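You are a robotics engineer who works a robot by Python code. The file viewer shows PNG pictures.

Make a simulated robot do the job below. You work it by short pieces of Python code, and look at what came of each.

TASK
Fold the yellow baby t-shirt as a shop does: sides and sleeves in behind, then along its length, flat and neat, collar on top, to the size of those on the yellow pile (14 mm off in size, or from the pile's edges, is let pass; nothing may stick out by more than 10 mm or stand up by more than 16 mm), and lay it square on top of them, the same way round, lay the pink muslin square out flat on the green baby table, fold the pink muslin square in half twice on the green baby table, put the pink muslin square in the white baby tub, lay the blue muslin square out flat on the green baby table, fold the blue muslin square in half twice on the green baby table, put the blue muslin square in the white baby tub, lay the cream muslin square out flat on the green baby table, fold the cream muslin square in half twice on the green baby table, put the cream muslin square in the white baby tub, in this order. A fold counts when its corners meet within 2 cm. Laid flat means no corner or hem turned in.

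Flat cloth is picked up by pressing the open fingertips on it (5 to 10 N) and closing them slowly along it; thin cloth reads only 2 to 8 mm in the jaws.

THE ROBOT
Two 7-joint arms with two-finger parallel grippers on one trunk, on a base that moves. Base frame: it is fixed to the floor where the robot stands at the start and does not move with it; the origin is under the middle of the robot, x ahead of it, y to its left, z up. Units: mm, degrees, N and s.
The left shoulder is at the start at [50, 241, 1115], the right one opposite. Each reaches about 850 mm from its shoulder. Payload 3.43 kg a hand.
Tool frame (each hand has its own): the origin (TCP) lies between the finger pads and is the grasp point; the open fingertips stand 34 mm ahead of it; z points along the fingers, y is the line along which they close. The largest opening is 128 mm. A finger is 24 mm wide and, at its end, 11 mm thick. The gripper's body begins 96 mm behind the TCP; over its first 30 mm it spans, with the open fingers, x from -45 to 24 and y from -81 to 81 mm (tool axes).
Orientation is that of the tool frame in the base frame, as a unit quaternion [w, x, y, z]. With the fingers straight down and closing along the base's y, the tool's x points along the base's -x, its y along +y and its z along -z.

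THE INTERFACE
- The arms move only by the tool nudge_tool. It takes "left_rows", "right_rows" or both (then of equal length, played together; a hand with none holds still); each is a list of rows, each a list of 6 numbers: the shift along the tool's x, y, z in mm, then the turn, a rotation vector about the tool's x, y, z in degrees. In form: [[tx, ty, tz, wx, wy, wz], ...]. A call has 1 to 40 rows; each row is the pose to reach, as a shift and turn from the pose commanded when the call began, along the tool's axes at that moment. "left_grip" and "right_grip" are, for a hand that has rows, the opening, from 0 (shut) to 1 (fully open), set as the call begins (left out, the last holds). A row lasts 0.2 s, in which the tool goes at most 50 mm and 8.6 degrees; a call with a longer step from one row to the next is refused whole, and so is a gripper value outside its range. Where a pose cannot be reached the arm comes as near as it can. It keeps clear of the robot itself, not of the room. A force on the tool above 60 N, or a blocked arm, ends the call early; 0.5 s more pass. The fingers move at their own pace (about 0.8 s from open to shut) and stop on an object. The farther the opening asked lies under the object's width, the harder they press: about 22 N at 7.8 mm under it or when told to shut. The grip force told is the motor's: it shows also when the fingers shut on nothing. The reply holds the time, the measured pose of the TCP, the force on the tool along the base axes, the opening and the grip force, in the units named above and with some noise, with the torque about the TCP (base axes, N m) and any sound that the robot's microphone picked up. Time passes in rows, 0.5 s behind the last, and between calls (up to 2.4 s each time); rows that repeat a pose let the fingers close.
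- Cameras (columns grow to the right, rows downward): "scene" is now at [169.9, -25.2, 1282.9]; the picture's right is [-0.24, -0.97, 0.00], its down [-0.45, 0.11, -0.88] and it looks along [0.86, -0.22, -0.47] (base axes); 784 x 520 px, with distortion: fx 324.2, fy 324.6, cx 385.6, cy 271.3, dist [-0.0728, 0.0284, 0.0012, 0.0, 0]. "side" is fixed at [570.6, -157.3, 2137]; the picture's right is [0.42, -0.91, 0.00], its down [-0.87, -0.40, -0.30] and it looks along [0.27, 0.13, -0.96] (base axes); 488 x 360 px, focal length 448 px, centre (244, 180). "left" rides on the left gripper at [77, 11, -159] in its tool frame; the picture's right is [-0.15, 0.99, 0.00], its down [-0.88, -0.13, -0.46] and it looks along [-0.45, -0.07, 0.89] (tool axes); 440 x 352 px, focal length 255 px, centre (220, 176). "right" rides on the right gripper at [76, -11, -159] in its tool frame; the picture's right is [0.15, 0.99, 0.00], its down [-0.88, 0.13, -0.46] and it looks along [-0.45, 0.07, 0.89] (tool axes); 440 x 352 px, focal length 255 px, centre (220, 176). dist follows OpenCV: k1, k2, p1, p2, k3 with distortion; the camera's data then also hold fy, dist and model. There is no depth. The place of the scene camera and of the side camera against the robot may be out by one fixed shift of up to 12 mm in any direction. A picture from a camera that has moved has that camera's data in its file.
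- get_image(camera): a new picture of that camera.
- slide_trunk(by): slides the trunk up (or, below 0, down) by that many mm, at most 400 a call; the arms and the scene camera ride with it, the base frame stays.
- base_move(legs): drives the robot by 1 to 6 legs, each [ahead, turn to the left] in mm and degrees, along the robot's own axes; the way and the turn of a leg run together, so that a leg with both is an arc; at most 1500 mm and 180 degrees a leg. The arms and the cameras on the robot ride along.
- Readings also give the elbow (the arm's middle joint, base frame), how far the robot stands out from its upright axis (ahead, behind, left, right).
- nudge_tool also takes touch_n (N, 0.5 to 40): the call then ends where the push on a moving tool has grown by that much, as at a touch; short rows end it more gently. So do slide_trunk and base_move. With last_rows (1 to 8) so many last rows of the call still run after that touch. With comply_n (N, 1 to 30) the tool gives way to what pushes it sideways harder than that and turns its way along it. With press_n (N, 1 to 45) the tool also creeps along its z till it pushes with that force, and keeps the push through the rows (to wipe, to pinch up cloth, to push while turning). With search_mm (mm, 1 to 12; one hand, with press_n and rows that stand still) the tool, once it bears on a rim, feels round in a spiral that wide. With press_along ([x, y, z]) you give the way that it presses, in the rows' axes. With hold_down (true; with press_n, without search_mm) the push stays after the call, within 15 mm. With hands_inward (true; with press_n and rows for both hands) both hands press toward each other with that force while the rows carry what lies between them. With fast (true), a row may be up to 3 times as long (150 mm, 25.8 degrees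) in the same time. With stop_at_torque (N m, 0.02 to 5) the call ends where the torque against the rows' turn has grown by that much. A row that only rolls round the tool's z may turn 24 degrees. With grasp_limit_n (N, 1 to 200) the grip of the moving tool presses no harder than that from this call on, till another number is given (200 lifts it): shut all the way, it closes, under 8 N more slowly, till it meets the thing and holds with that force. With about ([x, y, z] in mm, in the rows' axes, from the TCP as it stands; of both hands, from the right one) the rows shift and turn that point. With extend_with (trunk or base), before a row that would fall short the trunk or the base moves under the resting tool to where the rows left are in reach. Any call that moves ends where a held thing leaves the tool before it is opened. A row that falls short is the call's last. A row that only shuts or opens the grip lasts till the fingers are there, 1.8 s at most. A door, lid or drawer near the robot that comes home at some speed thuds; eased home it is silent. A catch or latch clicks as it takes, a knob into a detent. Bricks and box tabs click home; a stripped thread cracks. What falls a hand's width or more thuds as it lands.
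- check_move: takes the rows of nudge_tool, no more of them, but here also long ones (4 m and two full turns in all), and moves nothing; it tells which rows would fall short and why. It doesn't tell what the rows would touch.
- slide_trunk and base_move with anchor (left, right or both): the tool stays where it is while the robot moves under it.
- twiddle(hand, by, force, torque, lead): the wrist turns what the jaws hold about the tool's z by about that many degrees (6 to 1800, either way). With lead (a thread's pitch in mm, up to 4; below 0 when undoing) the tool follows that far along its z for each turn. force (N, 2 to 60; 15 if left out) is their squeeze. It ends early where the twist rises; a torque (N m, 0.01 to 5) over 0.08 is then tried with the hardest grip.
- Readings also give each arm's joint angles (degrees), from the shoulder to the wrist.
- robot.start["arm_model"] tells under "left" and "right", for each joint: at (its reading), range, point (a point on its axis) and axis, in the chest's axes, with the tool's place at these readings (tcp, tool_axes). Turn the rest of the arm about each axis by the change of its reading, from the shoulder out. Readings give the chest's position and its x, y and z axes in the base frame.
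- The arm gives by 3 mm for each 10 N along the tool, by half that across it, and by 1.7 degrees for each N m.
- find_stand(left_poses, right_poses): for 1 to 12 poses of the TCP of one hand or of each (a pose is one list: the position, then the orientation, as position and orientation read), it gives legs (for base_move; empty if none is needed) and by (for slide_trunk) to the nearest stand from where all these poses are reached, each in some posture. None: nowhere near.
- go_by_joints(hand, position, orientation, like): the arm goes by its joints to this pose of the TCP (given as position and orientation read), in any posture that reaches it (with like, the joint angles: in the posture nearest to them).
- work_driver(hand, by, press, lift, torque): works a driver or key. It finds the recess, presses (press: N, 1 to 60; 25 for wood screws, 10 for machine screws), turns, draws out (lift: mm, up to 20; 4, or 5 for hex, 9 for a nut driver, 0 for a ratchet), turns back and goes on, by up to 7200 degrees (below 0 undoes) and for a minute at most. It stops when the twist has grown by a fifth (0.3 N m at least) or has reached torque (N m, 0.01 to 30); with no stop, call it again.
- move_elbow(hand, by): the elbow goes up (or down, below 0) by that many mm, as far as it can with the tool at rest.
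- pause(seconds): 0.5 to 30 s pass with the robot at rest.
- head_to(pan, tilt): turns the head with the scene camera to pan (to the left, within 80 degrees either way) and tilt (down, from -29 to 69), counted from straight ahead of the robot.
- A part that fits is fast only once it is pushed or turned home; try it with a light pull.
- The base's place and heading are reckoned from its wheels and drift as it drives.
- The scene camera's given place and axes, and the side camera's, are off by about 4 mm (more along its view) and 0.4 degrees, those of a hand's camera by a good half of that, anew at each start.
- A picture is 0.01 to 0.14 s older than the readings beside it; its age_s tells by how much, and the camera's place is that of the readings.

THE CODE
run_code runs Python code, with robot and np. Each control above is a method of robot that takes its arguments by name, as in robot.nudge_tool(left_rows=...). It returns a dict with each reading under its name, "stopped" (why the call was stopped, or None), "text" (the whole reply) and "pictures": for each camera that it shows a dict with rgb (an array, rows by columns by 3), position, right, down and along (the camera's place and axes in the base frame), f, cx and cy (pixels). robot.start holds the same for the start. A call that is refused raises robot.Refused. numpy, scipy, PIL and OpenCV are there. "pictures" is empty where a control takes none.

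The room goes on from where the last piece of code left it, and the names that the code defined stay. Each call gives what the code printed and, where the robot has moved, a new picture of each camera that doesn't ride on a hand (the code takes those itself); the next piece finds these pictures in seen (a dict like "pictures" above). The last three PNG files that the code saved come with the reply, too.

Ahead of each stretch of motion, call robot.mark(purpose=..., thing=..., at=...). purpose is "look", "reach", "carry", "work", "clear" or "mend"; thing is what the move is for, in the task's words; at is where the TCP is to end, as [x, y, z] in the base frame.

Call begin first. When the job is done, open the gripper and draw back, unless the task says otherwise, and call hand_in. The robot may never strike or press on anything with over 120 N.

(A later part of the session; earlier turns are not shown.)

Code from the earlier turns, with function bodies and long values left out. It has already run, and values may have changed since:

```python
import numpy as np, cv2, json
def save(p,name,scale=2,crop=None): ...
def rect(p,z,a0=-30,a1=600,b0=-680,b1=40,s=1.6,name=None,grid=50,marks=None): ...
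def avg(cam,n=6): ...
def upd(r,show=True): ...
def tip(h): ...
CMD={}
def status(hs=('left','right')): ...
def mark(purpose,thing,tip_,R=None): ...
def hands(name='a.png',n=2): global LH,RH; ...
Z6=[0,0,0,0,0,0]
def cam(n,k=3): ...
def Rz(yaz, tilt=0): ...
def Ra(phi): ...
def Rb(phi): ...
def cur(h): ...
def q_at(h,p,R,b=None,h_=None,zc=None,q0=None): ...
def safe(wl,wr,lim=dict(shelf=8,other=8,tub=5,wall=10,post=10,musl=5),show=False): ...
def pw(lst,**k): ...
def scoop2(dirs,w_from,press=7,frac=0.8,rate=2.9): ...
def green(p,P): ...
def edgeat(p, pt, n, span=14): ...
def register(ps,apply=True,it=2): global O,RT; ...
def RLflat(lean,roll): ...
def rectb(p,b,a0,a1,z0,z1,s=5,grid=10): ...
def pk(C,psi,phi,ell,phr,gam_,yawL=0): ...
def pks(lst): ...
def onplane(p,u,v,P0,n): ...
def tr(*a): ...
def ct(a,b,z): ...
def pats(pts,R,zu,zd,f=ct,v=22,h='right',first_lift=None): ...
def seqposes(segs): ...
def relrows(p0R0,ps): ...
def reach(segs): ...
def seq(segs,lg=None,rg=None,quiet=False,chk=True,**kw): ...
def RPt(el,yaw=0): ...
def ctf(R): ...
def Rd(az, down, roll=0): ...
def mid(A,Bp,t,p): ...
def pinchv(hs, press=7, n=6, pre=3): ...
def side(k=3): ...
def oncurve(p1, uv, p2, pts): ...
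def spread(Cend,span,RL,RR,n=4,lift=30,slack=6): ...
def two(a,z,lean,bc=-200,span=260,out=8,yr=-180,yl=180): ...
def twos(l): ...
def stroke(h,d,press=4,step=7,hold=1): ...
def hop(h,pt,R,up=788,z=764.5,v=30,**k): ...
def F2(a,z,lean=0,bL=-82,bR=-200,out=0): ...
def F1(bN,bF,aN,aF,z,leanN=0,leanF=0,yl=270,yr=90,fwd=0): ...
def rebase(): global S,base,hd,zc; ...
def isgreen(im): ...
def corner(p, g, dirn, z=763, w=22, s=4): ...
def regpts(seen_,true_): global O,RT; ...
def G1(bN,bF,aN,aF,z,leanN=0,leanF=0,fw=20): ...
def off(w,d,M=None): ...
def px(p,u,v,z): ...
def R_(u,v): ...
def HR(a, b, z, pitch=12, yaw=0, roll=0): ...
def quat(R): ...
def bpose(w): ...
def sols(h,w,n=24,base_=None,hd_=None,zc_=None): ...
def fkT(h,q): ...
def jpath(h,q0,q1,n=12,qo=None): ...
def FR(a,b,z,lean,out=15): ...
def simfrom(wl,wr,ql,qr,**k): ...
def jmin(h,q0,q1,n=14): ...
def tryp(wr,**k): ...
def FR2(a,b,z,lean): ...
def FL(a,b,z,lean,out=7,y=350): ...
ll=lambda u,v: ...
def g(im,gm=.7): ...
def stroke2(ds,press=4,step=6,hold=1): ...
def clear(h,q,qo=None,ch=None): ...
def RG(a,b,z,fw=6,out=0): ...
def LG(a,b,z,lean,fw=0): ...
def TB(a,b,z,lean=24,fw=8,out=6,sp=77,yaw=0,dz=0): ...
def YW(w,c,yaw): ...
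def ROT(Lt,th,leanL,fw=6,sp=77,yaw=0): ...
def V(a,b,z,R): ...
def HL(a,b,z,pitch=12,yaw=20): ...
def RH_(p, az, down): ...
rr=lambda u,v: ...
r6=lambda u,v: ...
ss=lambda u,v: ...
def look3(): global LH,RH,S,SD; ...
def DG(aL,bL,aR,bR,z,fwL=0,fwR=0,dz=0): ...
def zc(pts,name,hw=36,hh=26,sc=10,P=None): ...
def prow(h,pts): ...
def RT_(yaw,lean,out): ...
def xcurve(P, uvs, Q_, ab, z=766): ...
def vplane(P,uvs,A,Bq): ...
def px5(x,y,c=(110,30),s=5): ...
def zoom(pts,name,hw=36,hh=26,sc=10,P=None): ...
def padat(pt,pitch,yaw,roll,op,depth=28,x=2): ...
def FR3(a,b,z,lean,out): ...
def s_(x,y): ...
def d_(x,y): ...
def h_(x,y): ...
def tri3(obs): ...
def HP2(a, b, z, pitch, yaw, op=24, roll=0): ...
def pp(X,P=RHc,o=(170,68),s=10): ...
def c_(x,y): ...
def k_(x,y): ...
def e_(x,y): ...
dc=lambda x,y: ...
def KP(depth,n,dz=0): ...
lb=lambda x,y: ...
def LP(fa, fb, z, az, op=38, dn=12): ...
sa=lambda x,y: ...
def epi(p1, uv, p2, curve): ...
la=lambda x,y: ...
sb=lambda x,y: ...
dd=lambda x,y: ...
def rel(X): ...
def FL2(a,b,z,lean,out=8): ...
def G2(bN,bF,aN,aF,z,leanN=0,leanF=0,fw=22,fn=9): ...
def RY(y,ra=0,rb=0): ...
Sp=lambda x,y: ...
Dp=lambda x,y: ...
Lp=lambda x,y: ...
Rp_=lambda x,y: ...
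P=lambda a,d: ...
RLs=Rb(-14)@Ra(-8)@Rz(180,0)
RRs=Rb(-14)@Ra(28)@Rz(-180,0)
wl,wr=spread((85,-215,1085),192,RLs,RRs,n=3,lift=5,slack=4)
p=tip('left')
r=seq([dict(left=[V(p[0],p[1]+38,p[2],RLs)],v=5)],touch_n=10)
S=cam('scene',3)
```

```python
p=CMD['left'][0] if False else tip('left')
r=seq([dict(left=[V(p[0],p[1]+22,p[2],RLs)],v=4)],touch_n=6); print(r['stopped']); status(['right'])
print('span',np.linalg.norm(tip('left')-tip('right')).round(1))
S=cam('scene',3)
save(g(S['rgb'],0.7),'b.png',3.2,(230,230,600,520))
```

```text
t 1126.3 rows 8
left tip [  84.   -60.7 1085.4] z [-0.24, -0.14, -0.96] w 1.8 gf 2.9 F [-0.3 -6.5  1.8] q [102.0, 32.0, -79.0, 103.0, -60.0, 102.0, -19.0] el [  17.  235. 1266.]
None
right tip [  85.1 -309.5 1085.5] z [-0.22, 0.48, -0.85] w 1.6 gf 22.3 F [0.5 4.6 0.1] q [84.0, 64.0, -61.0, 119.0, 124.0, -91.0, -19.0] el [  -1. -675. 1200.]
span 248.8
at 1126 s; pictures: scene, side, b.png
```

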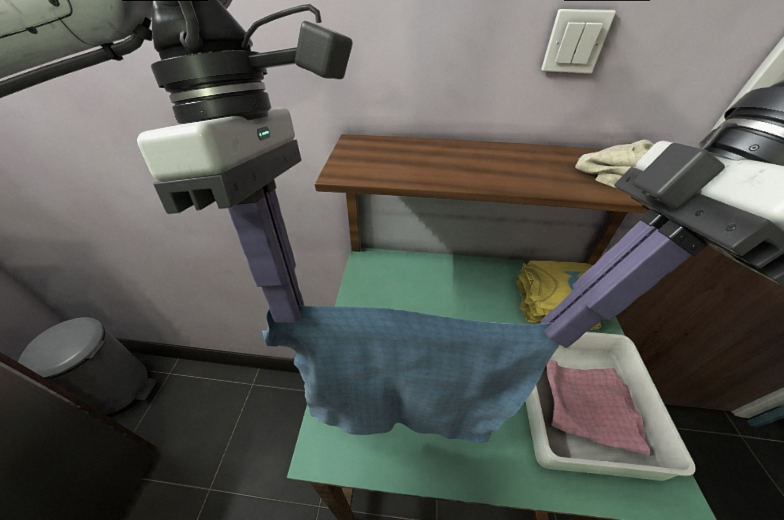

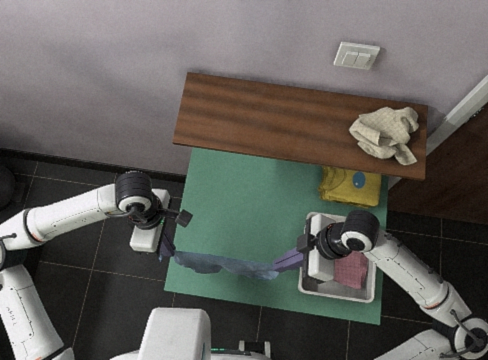

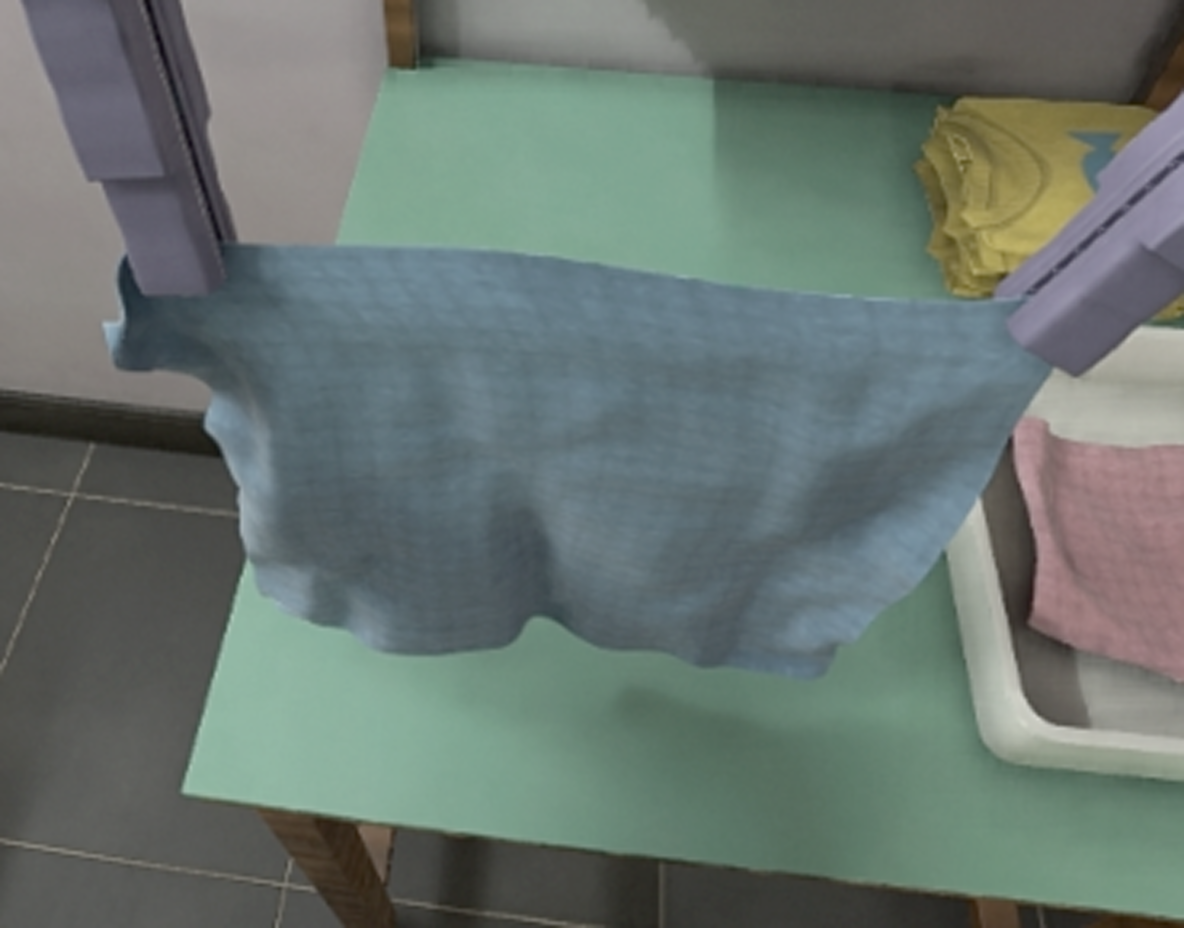

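```python
p=tip('left')
r=seq([dict(left=[V(p[0],p[1]+13,p[2],RLs)],v=4),dict(left=[V(p[0],p[1]+6,p[2],RLs)],v=4)]); status(['right'])
print('span',np.linalg.norm(tip('left')-tip('right')).round(1))
S=cam('scene',3); hands('a.png')
save(g(S['rgb'],0.7),'b.png',3.2,(230,230,600,520))
```

```text
t 1128.7 rows 10
left tip [  84.4  -53.1 1084.8] z [-0.24, -0.13, -0.96] w 1.8 gf 2.9 F [-0.8 -0.5  0.5] q [102.0, 33.0, -79.0, 103.0, -60.0, 102.0, -19.0] el [  14.  239. 1265.]
right tip [  85.2 -311.2 1085.2] z [-0.22, 0.47, -0.85] w 1.6 gf 22.0 F [ 0.4  0.4 -0.1] q [84.0, 64.0, -61.0, 119.0, 124.0, -91.0, -19.0] el [  -1. -675. 1201.]
span 258.0
at 1129 s; pictures: scene, side, a.png, b.png
```

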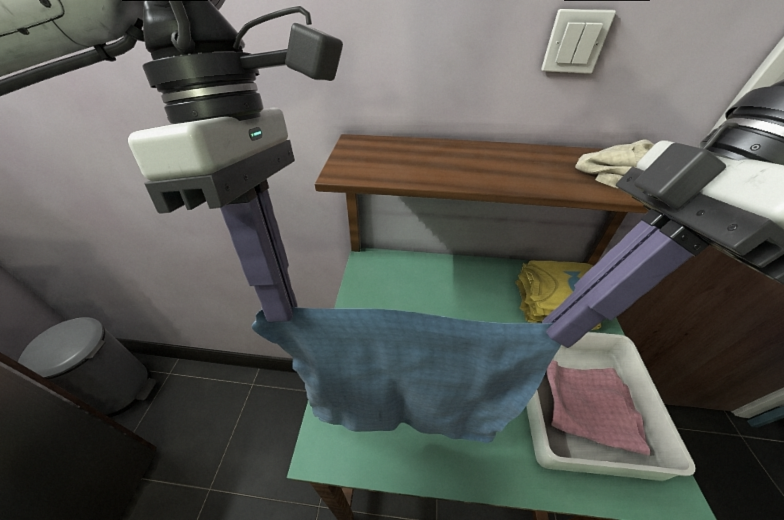

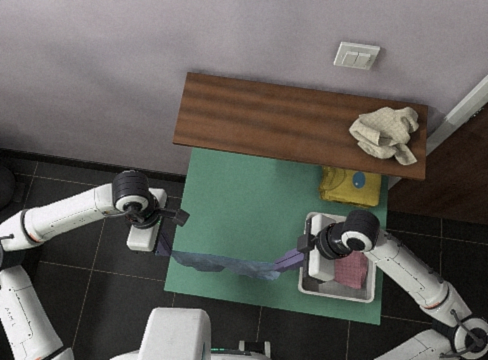

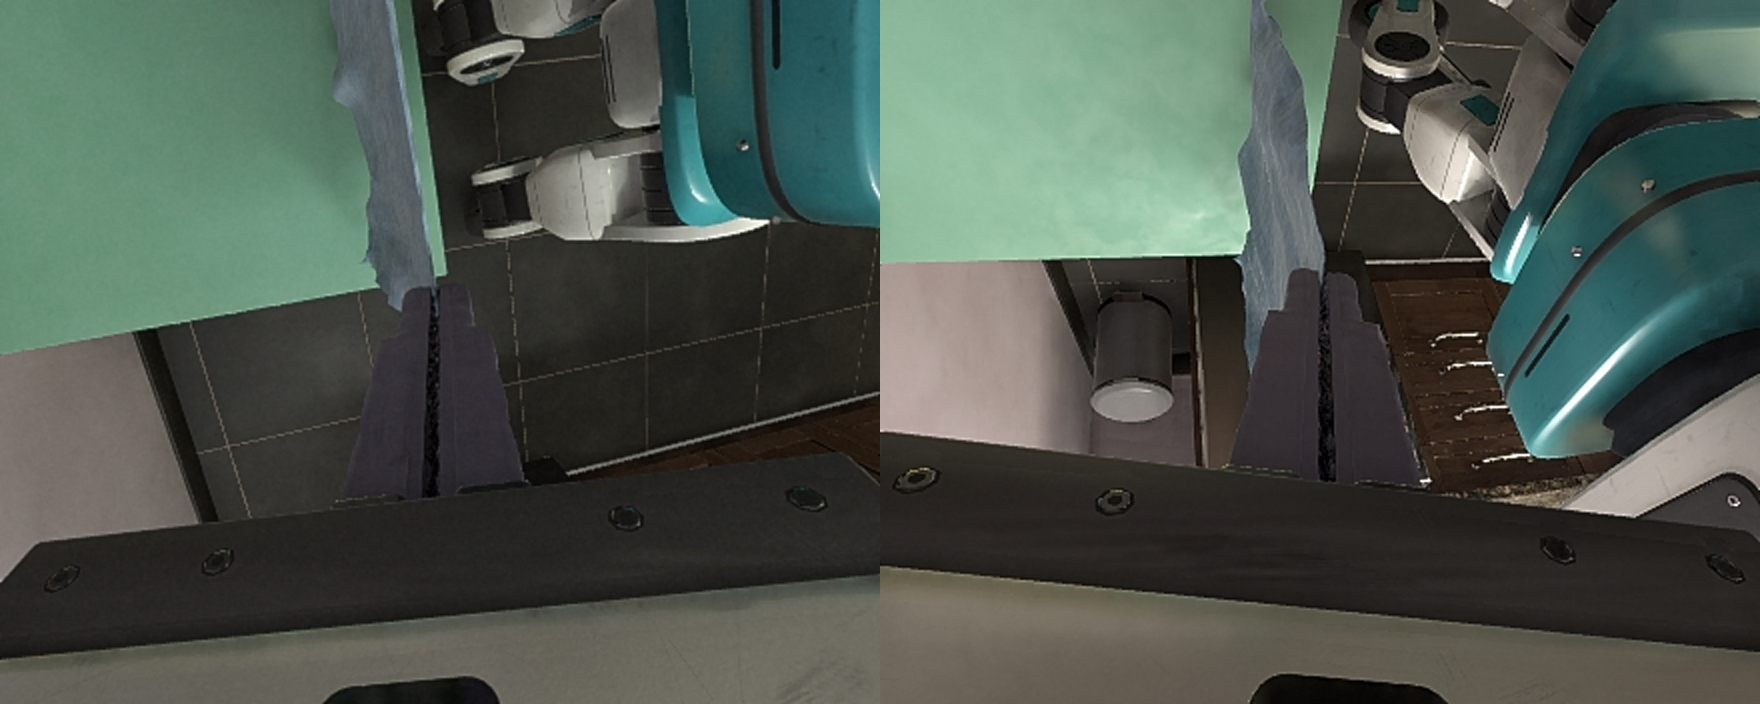

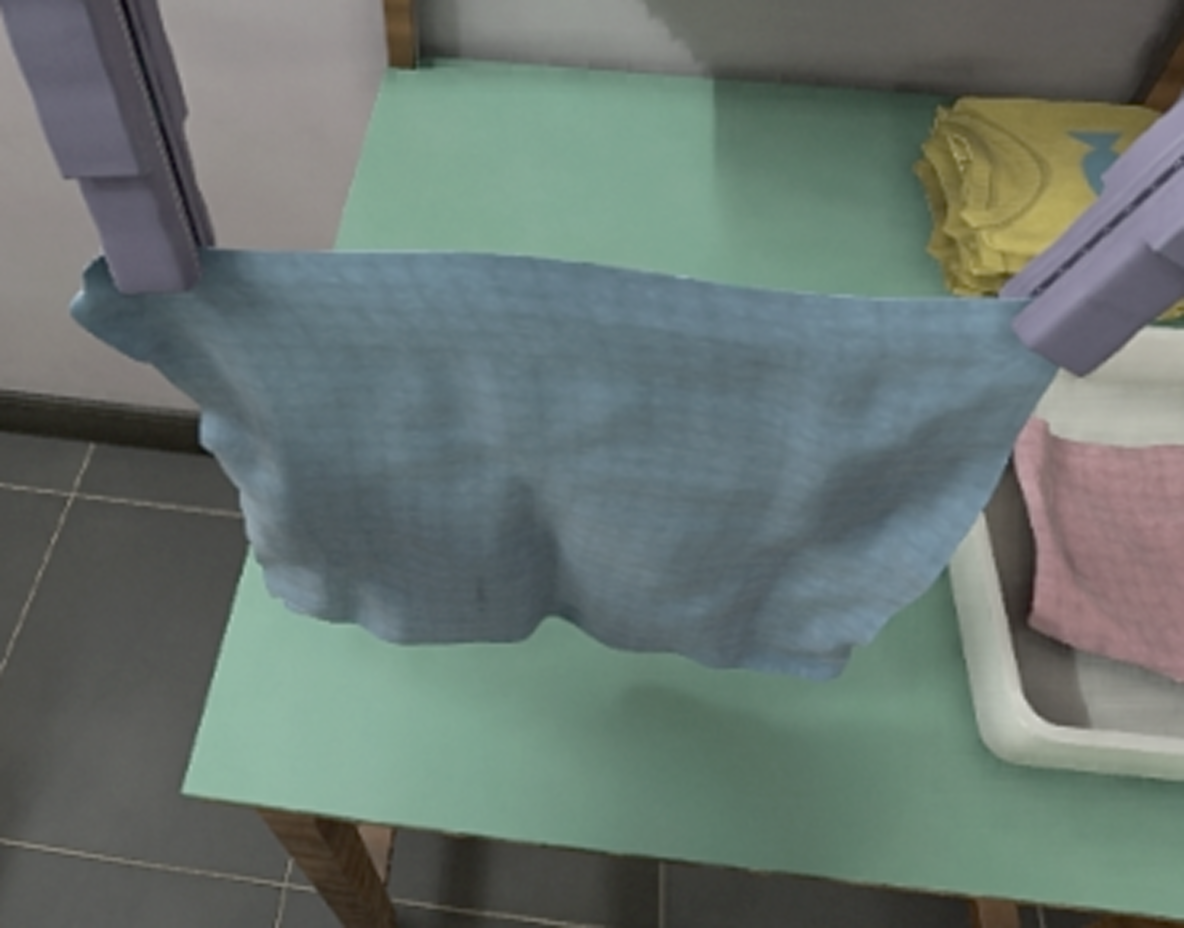

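```python
def tw(a,z,lean,bl=-84,span=258,ol=8,orr=22):
    return V(a,bl,z,Rb(lean)@Ra(-ol)@Rz(180,0)),V(a,bl-span,z,Rb(lean)@Ra(orr)@Rz(-180,0))
def tws(l):
    o=[tw(*x) for x in l]; return [a for a,b in o],[b for a,b in o]
wl,wr=tws([(30,1087,-20,-65,258,8,26),(-15,1080,-25,-74,258,8,24),(-50,1062,-28,-80),(-64,1020,-30),(-58,980,-30)])
safe(wl,wr,show=True); print(reach([dict(left=wl,right=wr,v=25)]))
wl2,wr2=tws([(20,935,-26),(120,865,-18),(210,812,-8,-84,258,8,20),(262,792,-2,-84,258,8,18)])
safe(wl+wl2,wr+wr2,show=True); print(reach([dict(left=wl+wl2,right=wr+wr2,v=25)]))
```

```text
0 0.0 e 0.0 0.0 [ 119   33 -100  103  -50   91  -28] [ 95  66 -74 119 127 -87 -22] [199, 214, 258, 313, 355, 377, 354, 210]
0 1.0 e 0.0 0.0 [118  34 -98 109 -44  90 -22] [ 95  70 -73 126 133 -89 -17] [239, 254, 255, 313, 384, 416, 391, 206]
1 1.0 e 0.0 0.0 [116  35 -96 115 -41  89 -16] [ 93  73 -72 132 136 -90 -13] [267, 278, 250, 305, 407, 440, 403, 201]
2 1.0 e 0.0 0.0 [112  36 -95 121 -42  86 -12] [ 90  76 -71 137 137 -89 -12] [282, 298, 242, 289, 429, 458, 406, 197]
3 1.0 e 0.0 0.0 [105  35 -96 124 -48  82 -10] [ 79  79 -70 140 130 -86 -15] [274, 293, 209, 249, 435, 452, 383, 197]
4 1.0 e 0.0 0.0 [ 99  35 -98 123 -55  81 -10] [ 70  78 -71 140 122 -83 -19] [258, 276, 173, 209, 429, 432, 353, 197]
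{'shelf': 199.0, 'musl': 214.0, 'tub': 173.0, 'table': 209.0, 'wall': 355.0, 'post': 377.0, 'pile': 353.0, 'other': 197.0}
(11, 'every row is in reach')
0 0.0 e 0.0 0.0 [ 119   33 -100  103  -50   91  -28] [ 95  66 -74 119 127 -87 -22] [199, 214, 258, 313, 355, 377, 354, 210]
0 1.0 e 0.0 0.0 [118  34 -98 109 -44  90 -22] [ 95  70 -73 126 133 -89 -17] [239, 254, 255, 313, 384, 416, 391, 206]
1 1.0 e 0.0 0.0 [116  35 -96 115 -41  89 -16] [ 93  73 -72 132 136 -90 -13] [267, 278, 250, 305, 407, 440, 403, 201]
2 1.0 e 0.0 0.0 [112  36 -95 121 -42  86 -12] [ 90  76 -71 137 137 -89 -12] [282, 298, 242, 289, 429, 458, 406, 197]
3 1.0 e 0.0 0.0 [105  35 -96 124 -48  82 -10] [ 79  79 -70 140 130 -86 -15] [274, 293, 209, 249, 435, 452, 383, 197]
4 1.0 e 0.0 0.0 [ 99  35 -98 123 -55  81 -10] [ 70  78 -71 140 122 -83 -19] [258, 276, 173, 209, 429, 432, 353, 197]
5 1.0 e 0.0 0.0 [  95   31 -101  110  -62   82  -20] [ 70  71 -78 126 114 -82 -27] [186, 208, 104, 160, 368, 362, 272, 197]
6 1.0 e 0.0 0.0 [  86   25 -100   91  -74   80  -31] [ 65  61 -78 108 103 -78 -39] [105, 138, 48, 93, 302, 285, 169, 197]
7 1.0 e 0.0 0.0 [ 79  19 -97  76 -86  76 -40] [ 62  52 -77  93  93 -73 -47] [53, 90, 39, 43, 253, 229, 97, 192]
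8 1.0 e 0.0 0.0 [ 76  15 -95  66 -92  73 -46] [ 61  47 -75  85  86 -71 -51] [29, 66, 39, 26, 220, 195, 77, 187]
{'shelf': 29.0, 'musl': 66.0, 'tub': 39.0, 'table': 26.0, 'wall': 220.0, 'post': 195.0, 'pile': 77.0, 'other': 187.0}
(26, 'every row is in reach')
at 1129 s; pictures: scene, side
```

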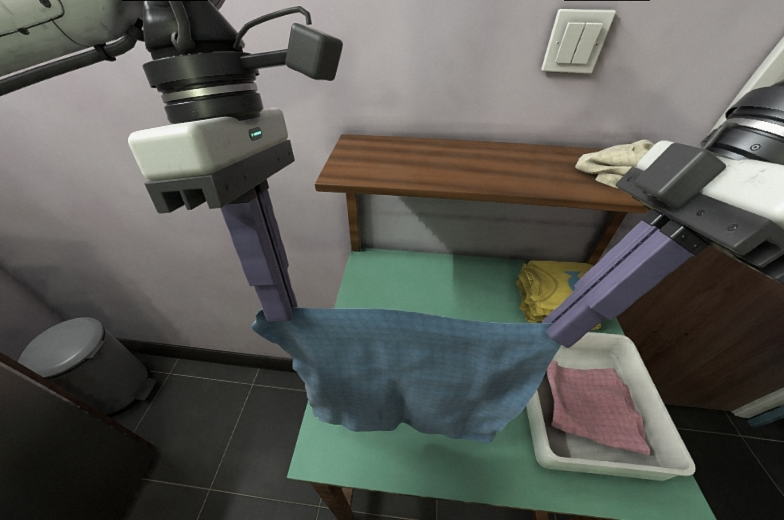

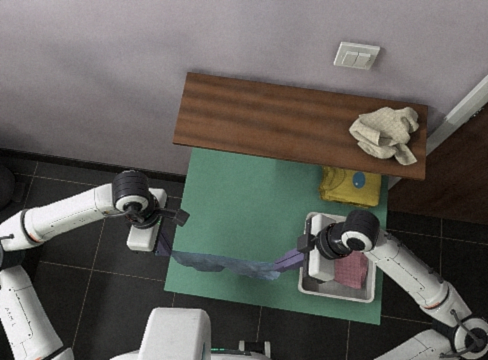

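```python
def tw(a,z,lean,bl=-84,span=256,ol=8,orr=22):
    return V(a,bl,z,Rb(lean)@Ra(-ol)@Rz(180,0)),V(a,bl-span,z,Rb(lean)@Ra(orr)@Rz(-180,0))
wl,wr=tws([(30,1087,-20,-65,256,8,26),(-15,1080,-25,-74,256,8,24),(-50,1062,-28,-80),(-64,1020,-30),(-58,980,-30)])
wl2,wr2=tws([(20,935,-26),(120,865,-18),(210,812,-8,-84,256,8,20),(262,792,-2,-84,256,8,18)])
mark('work','blue muslin square',wr2[-1][0],wr2[-1][1])
seq([dict(left=wl,right=wr,v=24,hold=1),dict(left=wl2,right=wr2,v=22)])
S=cam('scene',3); hands('a.png'); SD=side(3)
rect(SD,764,-30,400,-420,20,2.2,'b.png')
```

```text
t 1135.6 rows 32
left tip [263.9 -83.2 793.5] z [-0.03, -0.14, -0.99] w 1.8 gf 3.1 F [-0.4 -0.7  1.2] q [77.0, 15.0, -96.0, 65.0, -91.0, 72.0, -46.0] el [  57.  149. 1135.]
right tip [ 262.  -338.5  791.8] z [-0.04, 0.32, -0.95] w 1.6 gf 22.3 F [-1.4  0.3  1. ] q [63.0, 47.0, -79.0, 84.0, 88.0, -69.0, -51.0] el [  44. -611. 1108.]
at 1136 s; pictures: scene, side, a.png, b.png
```

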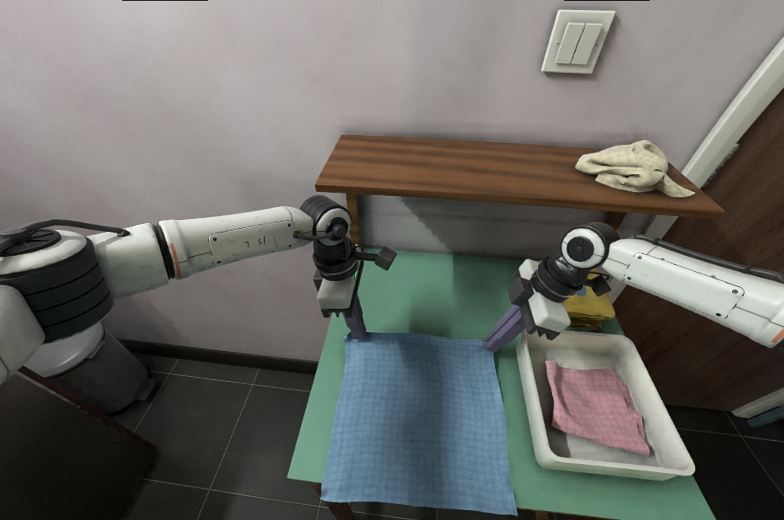

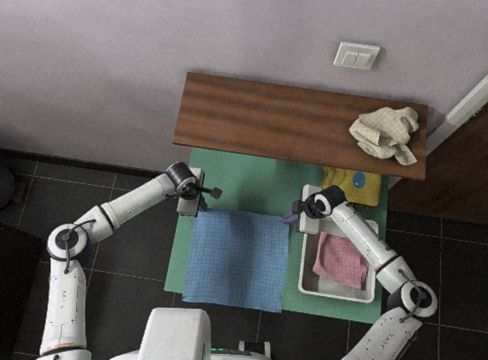

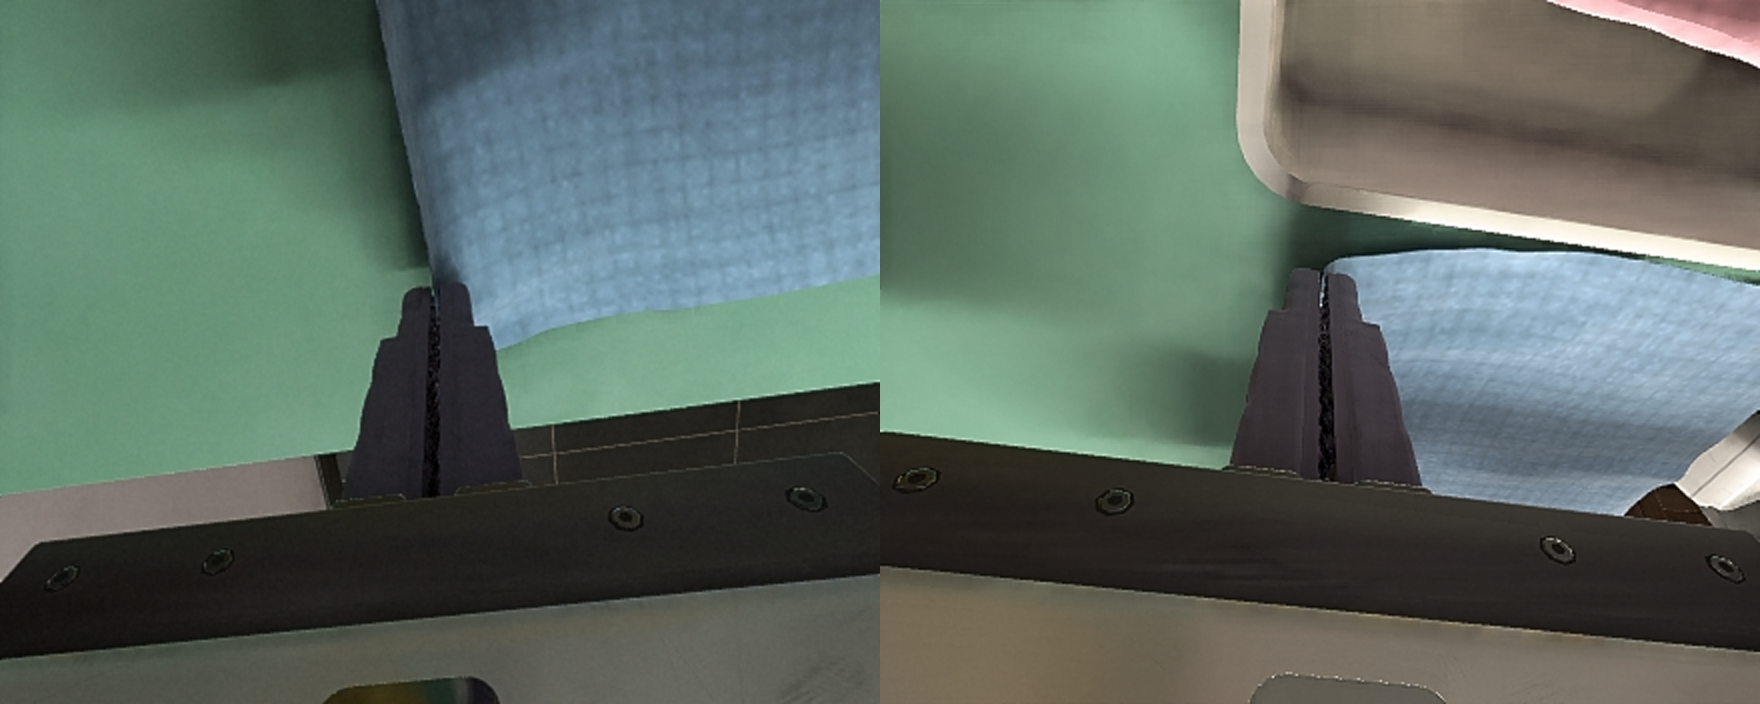

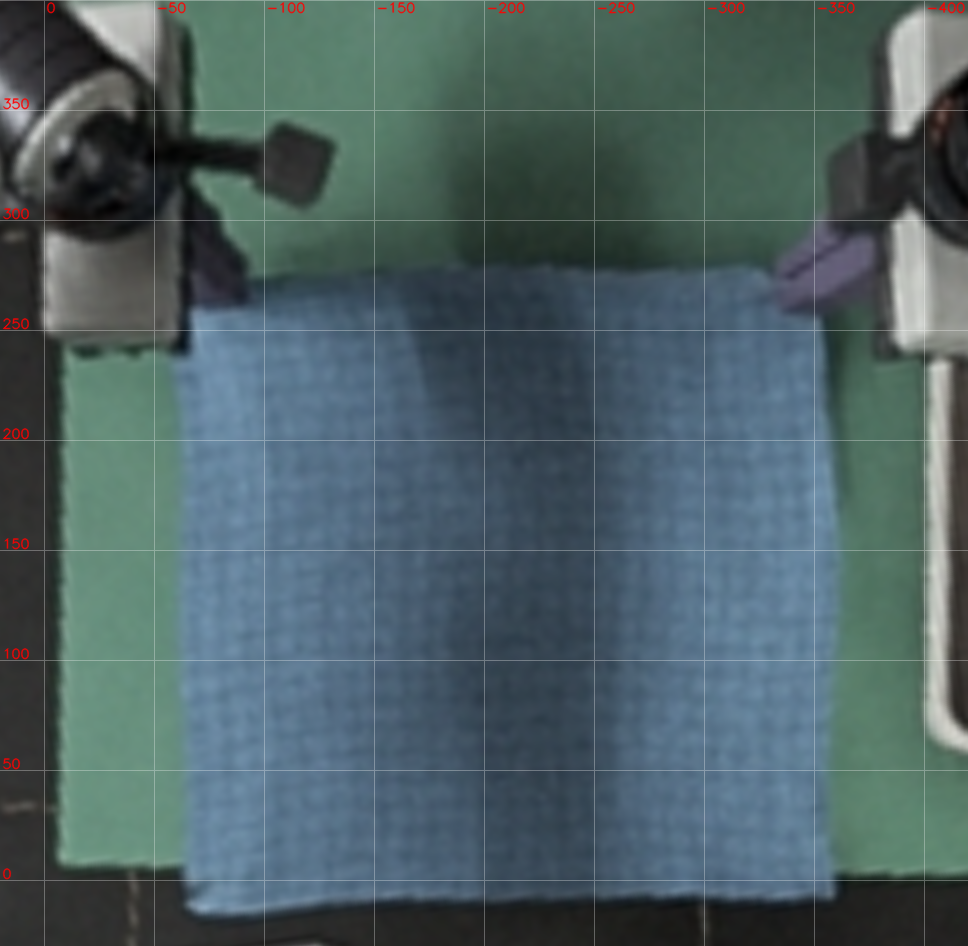

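```python
wl,wr=tws([(284,789,3,-81,257,8,16),(302,782,7,-79,258,8,14),(310,769,8,-78,259,7,12)])
wl2,wr2=tws([(322,768.5,10,-77,260,7,12),(331,776,12,-77,260,7,12),(315,815,10,-77,258,7,12)])
safe(wl+wl2,wr+wr2)
seq([dict(left=wl,right=wr,v=12)],quiet=True)
mark('clear','blue muslin square',wr2[-1][0],wr2[-1][1])
seq([dict(left=[wl[-1]],right=[wr[-1]],hold=1),dict(left=wl2,right=wr2,v=10)],lg=16,rg=16)
S=cam('scene',3); hands('a.png'); SD=side(3)
rect(S,764,-10,400,-400,0,2.4,'b.png')
```

```text
{'shelf': 25.0, 'musl': 63.0, 'tub': 42.0, 'table': 1.0, 'wall': 184.0, 'post': 160.0, 'pile': 75.0, 'other': 170.0}
t 1141.0 rows 13
left tip [315.1 -77.2 815.3] z [0.18, -0.12, -0.98] w 16.0 gf 0.0 F [-0.4  0.7  1.5] q [79.0, 17.0, -97.0, 69.0, -99.0, 65.0, -42.0] el [  57.  160. 1147.]
right tip [ 315.2 -335.3  815.1] z [0.17, 0.2, -0.96] w 15.6 gf 0.1 F [ 0.4 -0.4 -0.6] q [68.0, 44.0, -82.0, 87.0, 75.0, -67.0, -42.0] el [  59. -599. 1121.]
at 1141 s; pictures: scene, side, a.png, b.png
```

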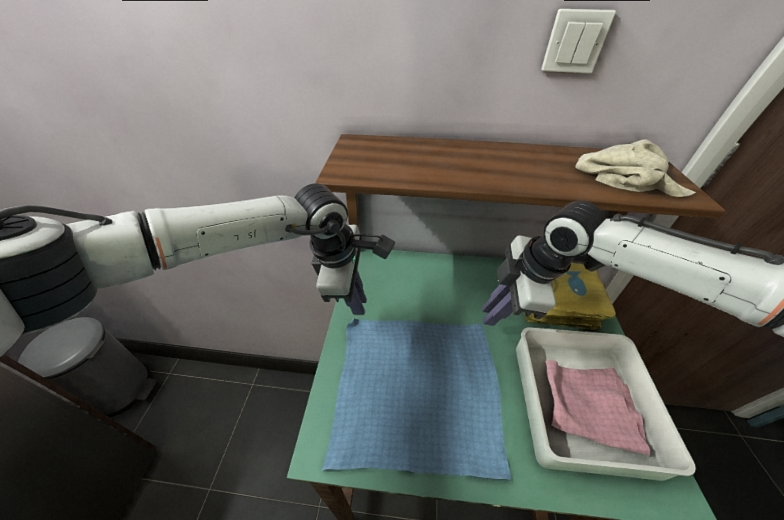

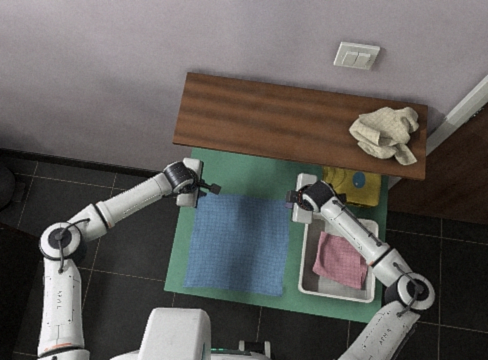

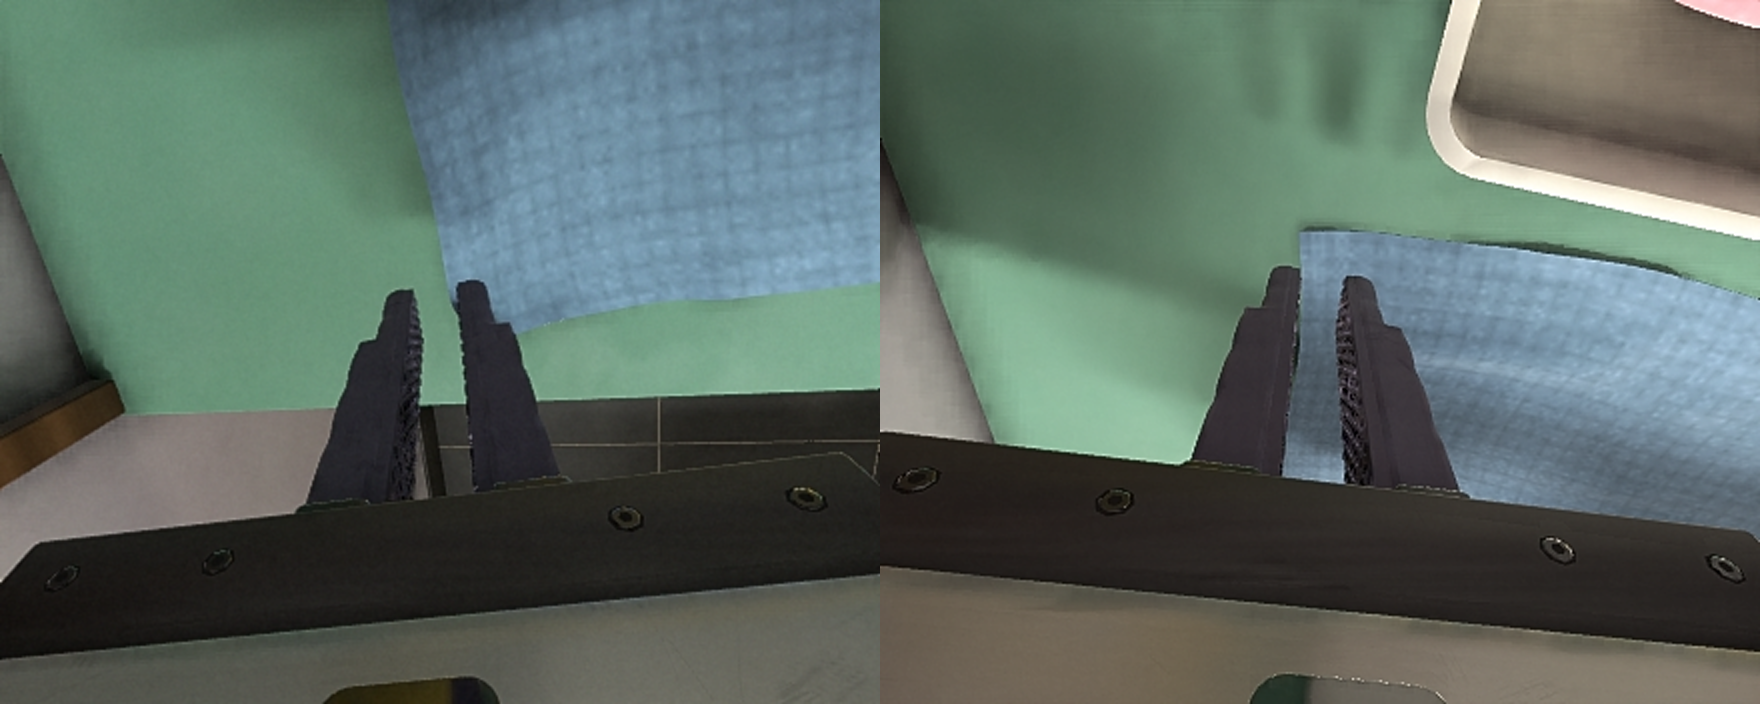

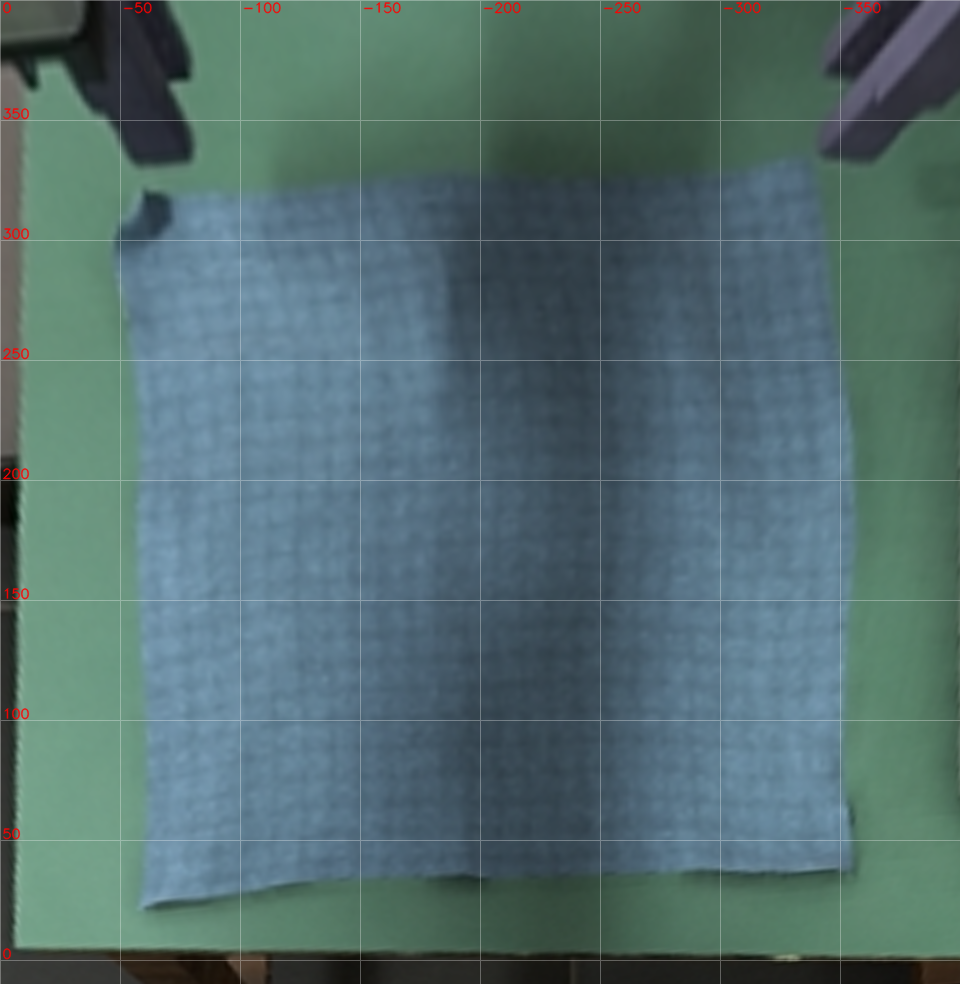

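```python
S=cam('scene',6); SD=side(5)
zoom([(312,-58),(330,-338),(25,-62),(38,-352)],'a.png',hw=26,hh=20,sc=9)
rect(SD,764,-10,400,-400,0,2.4,'b.png')
```

```text
at 1141 s; pictures: a.png, b.png
```

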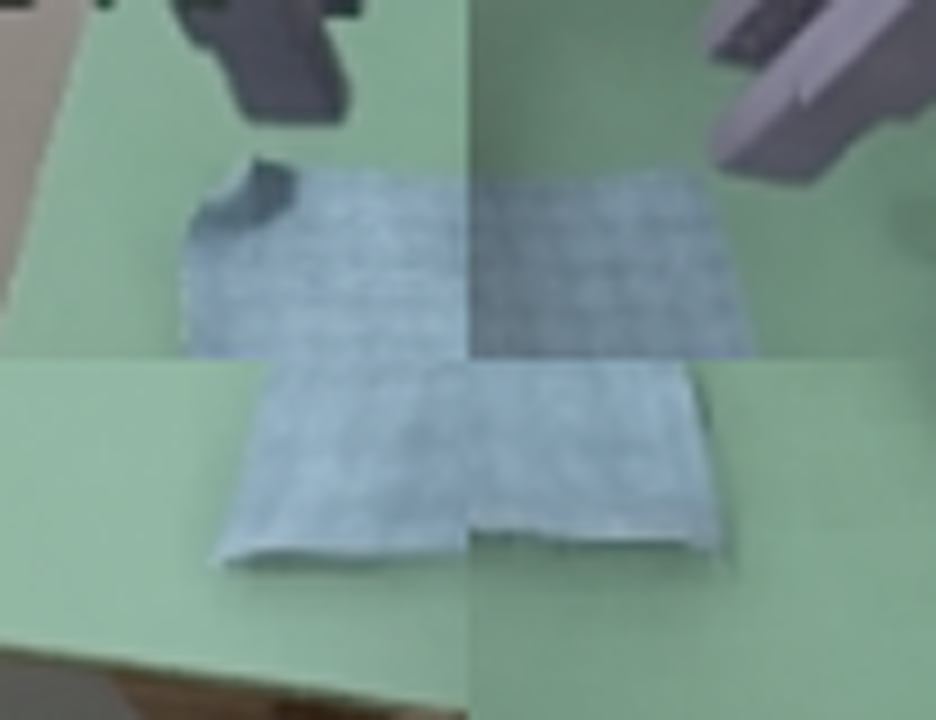

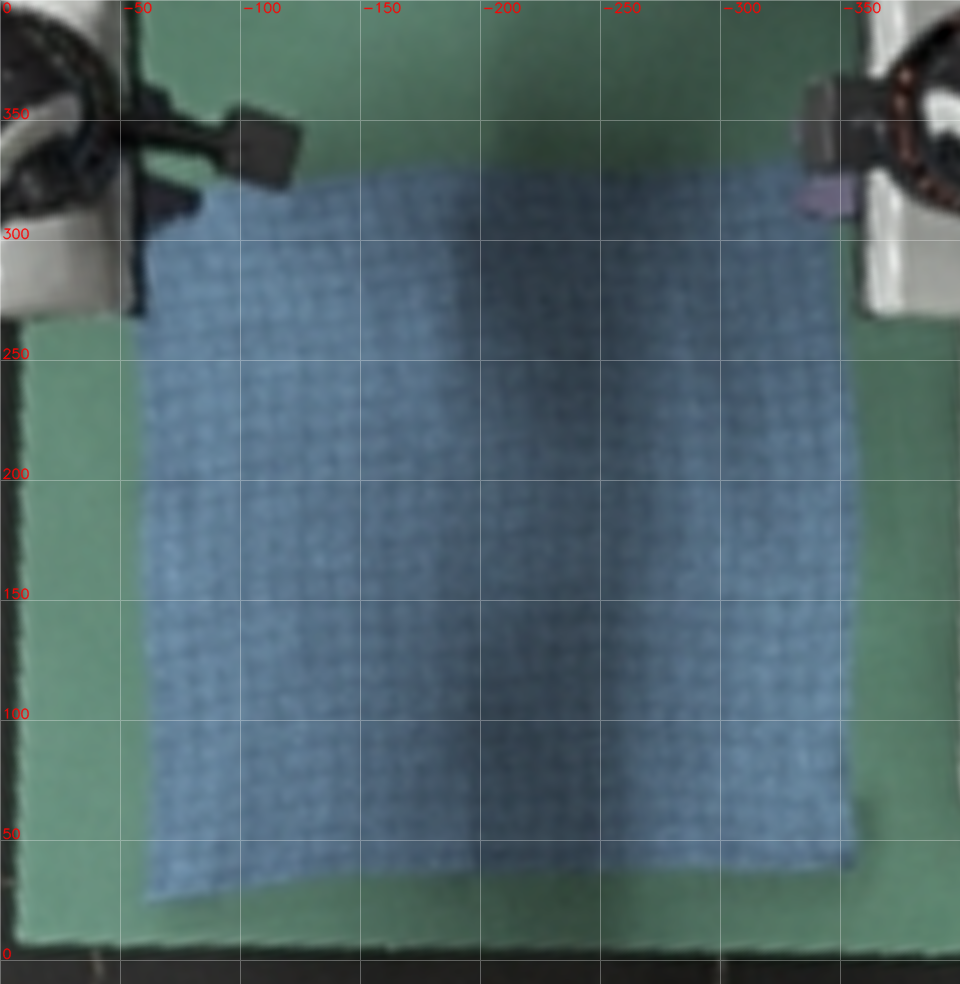

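```python
Rs=Rb(6)@Ra(-1)@Rz(180,0)
wl=[V(296,-84,795,Rs),V(288,-84,772,Rs),V(294,-78,766.5,Rs),V(314,-58,766,Rs)]
safe(wl,None)
mark('work','blue muslin square',wl[-1][0],Rs)
seq([dict(left=wl[:2],v=18,ease=False),dict(left=wl[2:],v=8)],lg=0,quiet=True)
pr=upd(robot.nudge_tool(left_rows=[Z6]*4,press_n=9)); CMD['left']=None; status(['left'])
p=tip('left')
seq([dict(left=[V(p[0],p[1],780,Rs),V(275,-62,815,Rb(4)@Ra(-3)@Rz(190,0))],v=20)],lg=32)
S=cam('scene',5); LH=avg('left',2)
zoom([(312,-58)],'a.png',hw=40,hh=30,sc=10); save(LH,'b.png',2)
```

```text
{'shelf': 16.0, 'musl': 64.0, 'tub': 45.0, 'table': 2.0, 'wall': 188.0, 'post': 163.0, 'pile': 81.0, 'other': 134.0}
left tip [314.8 -58.3 762.4] z [0.11, -0.02, -0.99] w 0.0 gf 17.6 F [-1.1  0.8  8. ] q [75.0, 10.0, -100.0, 56.0, -99.0, 67.0, -46.0] el [  61.  124. 1125.]
t 1146.1 rows 6
left tip [275.1 -61.3 814.6] z [0.07, -0.05, -1.0] w 32.0 gf 0.1 F [-0.1  0.6  3. ] q [80.0, 18.0, -97.0, 73.0, -98.0, 73.0, -29.0] el [  55.  165. 1152.]
at 1146 s; pictures: scene, side, a.png, b.png
```

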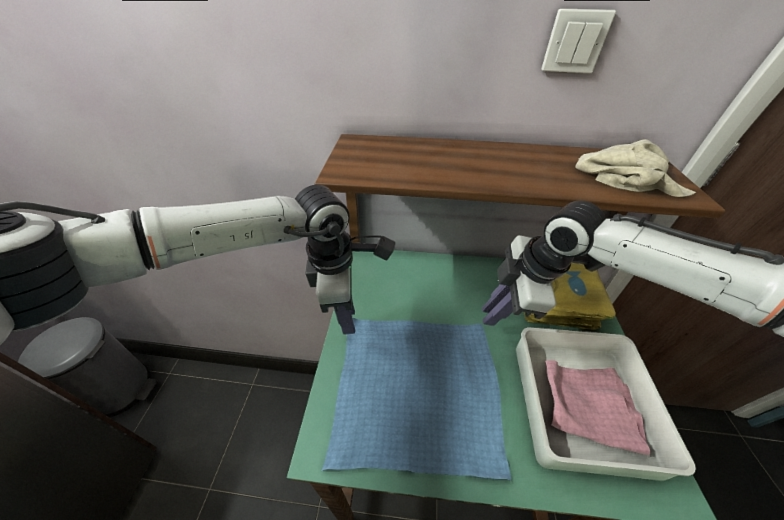

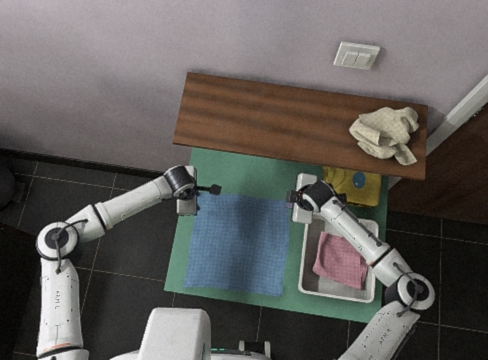

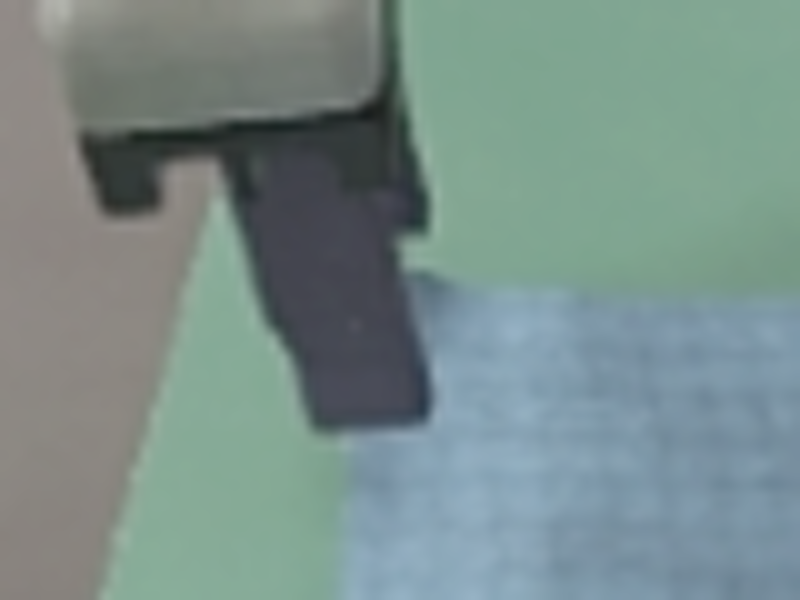

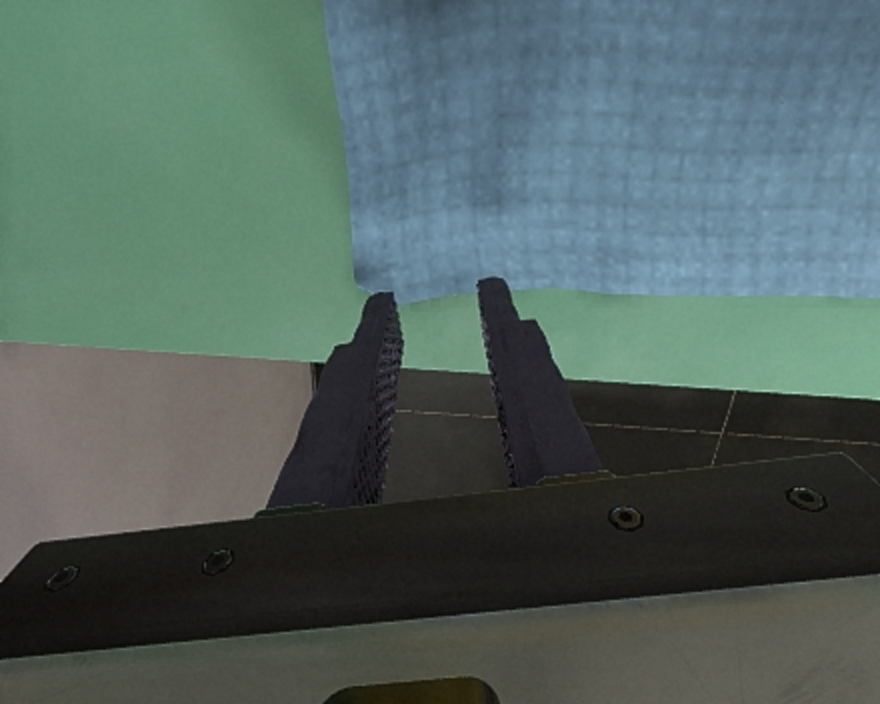

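```python
EL,ER=G2(-69,-62,38,306,792)
AL,AR=cur('left'),cur('right')
wl=[mid(AL,EL,0.4,(170,-60,835)),mid(AL,EL,0.8,(70,-66,820)),EL]
wr=[mid(AR,ER,0.3,(290,-270,820)),mid(AR,ER,0.7,(292,-150,812)),ER]
safe(wl,wr,show=True); print(reach([dict(left=wl,right=wr,v=28)]))
```

```text
0 0.0 e 0.0 0.0 [ 80  18 -97  73 -98  73 -29] [ 65  44 -78  87  73 -69 -43] [25, 64, 45, 47, 195, 195, 81, 168]
0 1.0 e 0.0 0.0 [  83   30 -100  106 -106   74   25] [ 71  35 -86  92  67 -73 -53] [34, 72, 102, 53, 222, 287, 151, 107]
1 1.0 e 0.0 0.0 [  80   32 -106  126 -118   78   78] [ 74  12 -92  79  59 -76 -75] [24, 90, 199, 44, 216, 232, 246, 48]
2 1.0 e 0.0 0.0 [  74   30 -108  129 -127   81   99] [  70   -6  -91   59   50  -75 -103] [35, 181, 227, 28, 223, 198, 316, 38]
{'shelf': 22.0, 'musl': 59.0, 'tub': 45.0, 'table': 28.0, 'wall': 195.0, 'post': 195.0, 'pile': 81.0, 'other': 38.0}
(16, 'every row is in reach')
at 1146 s; pictures: scene, side
```

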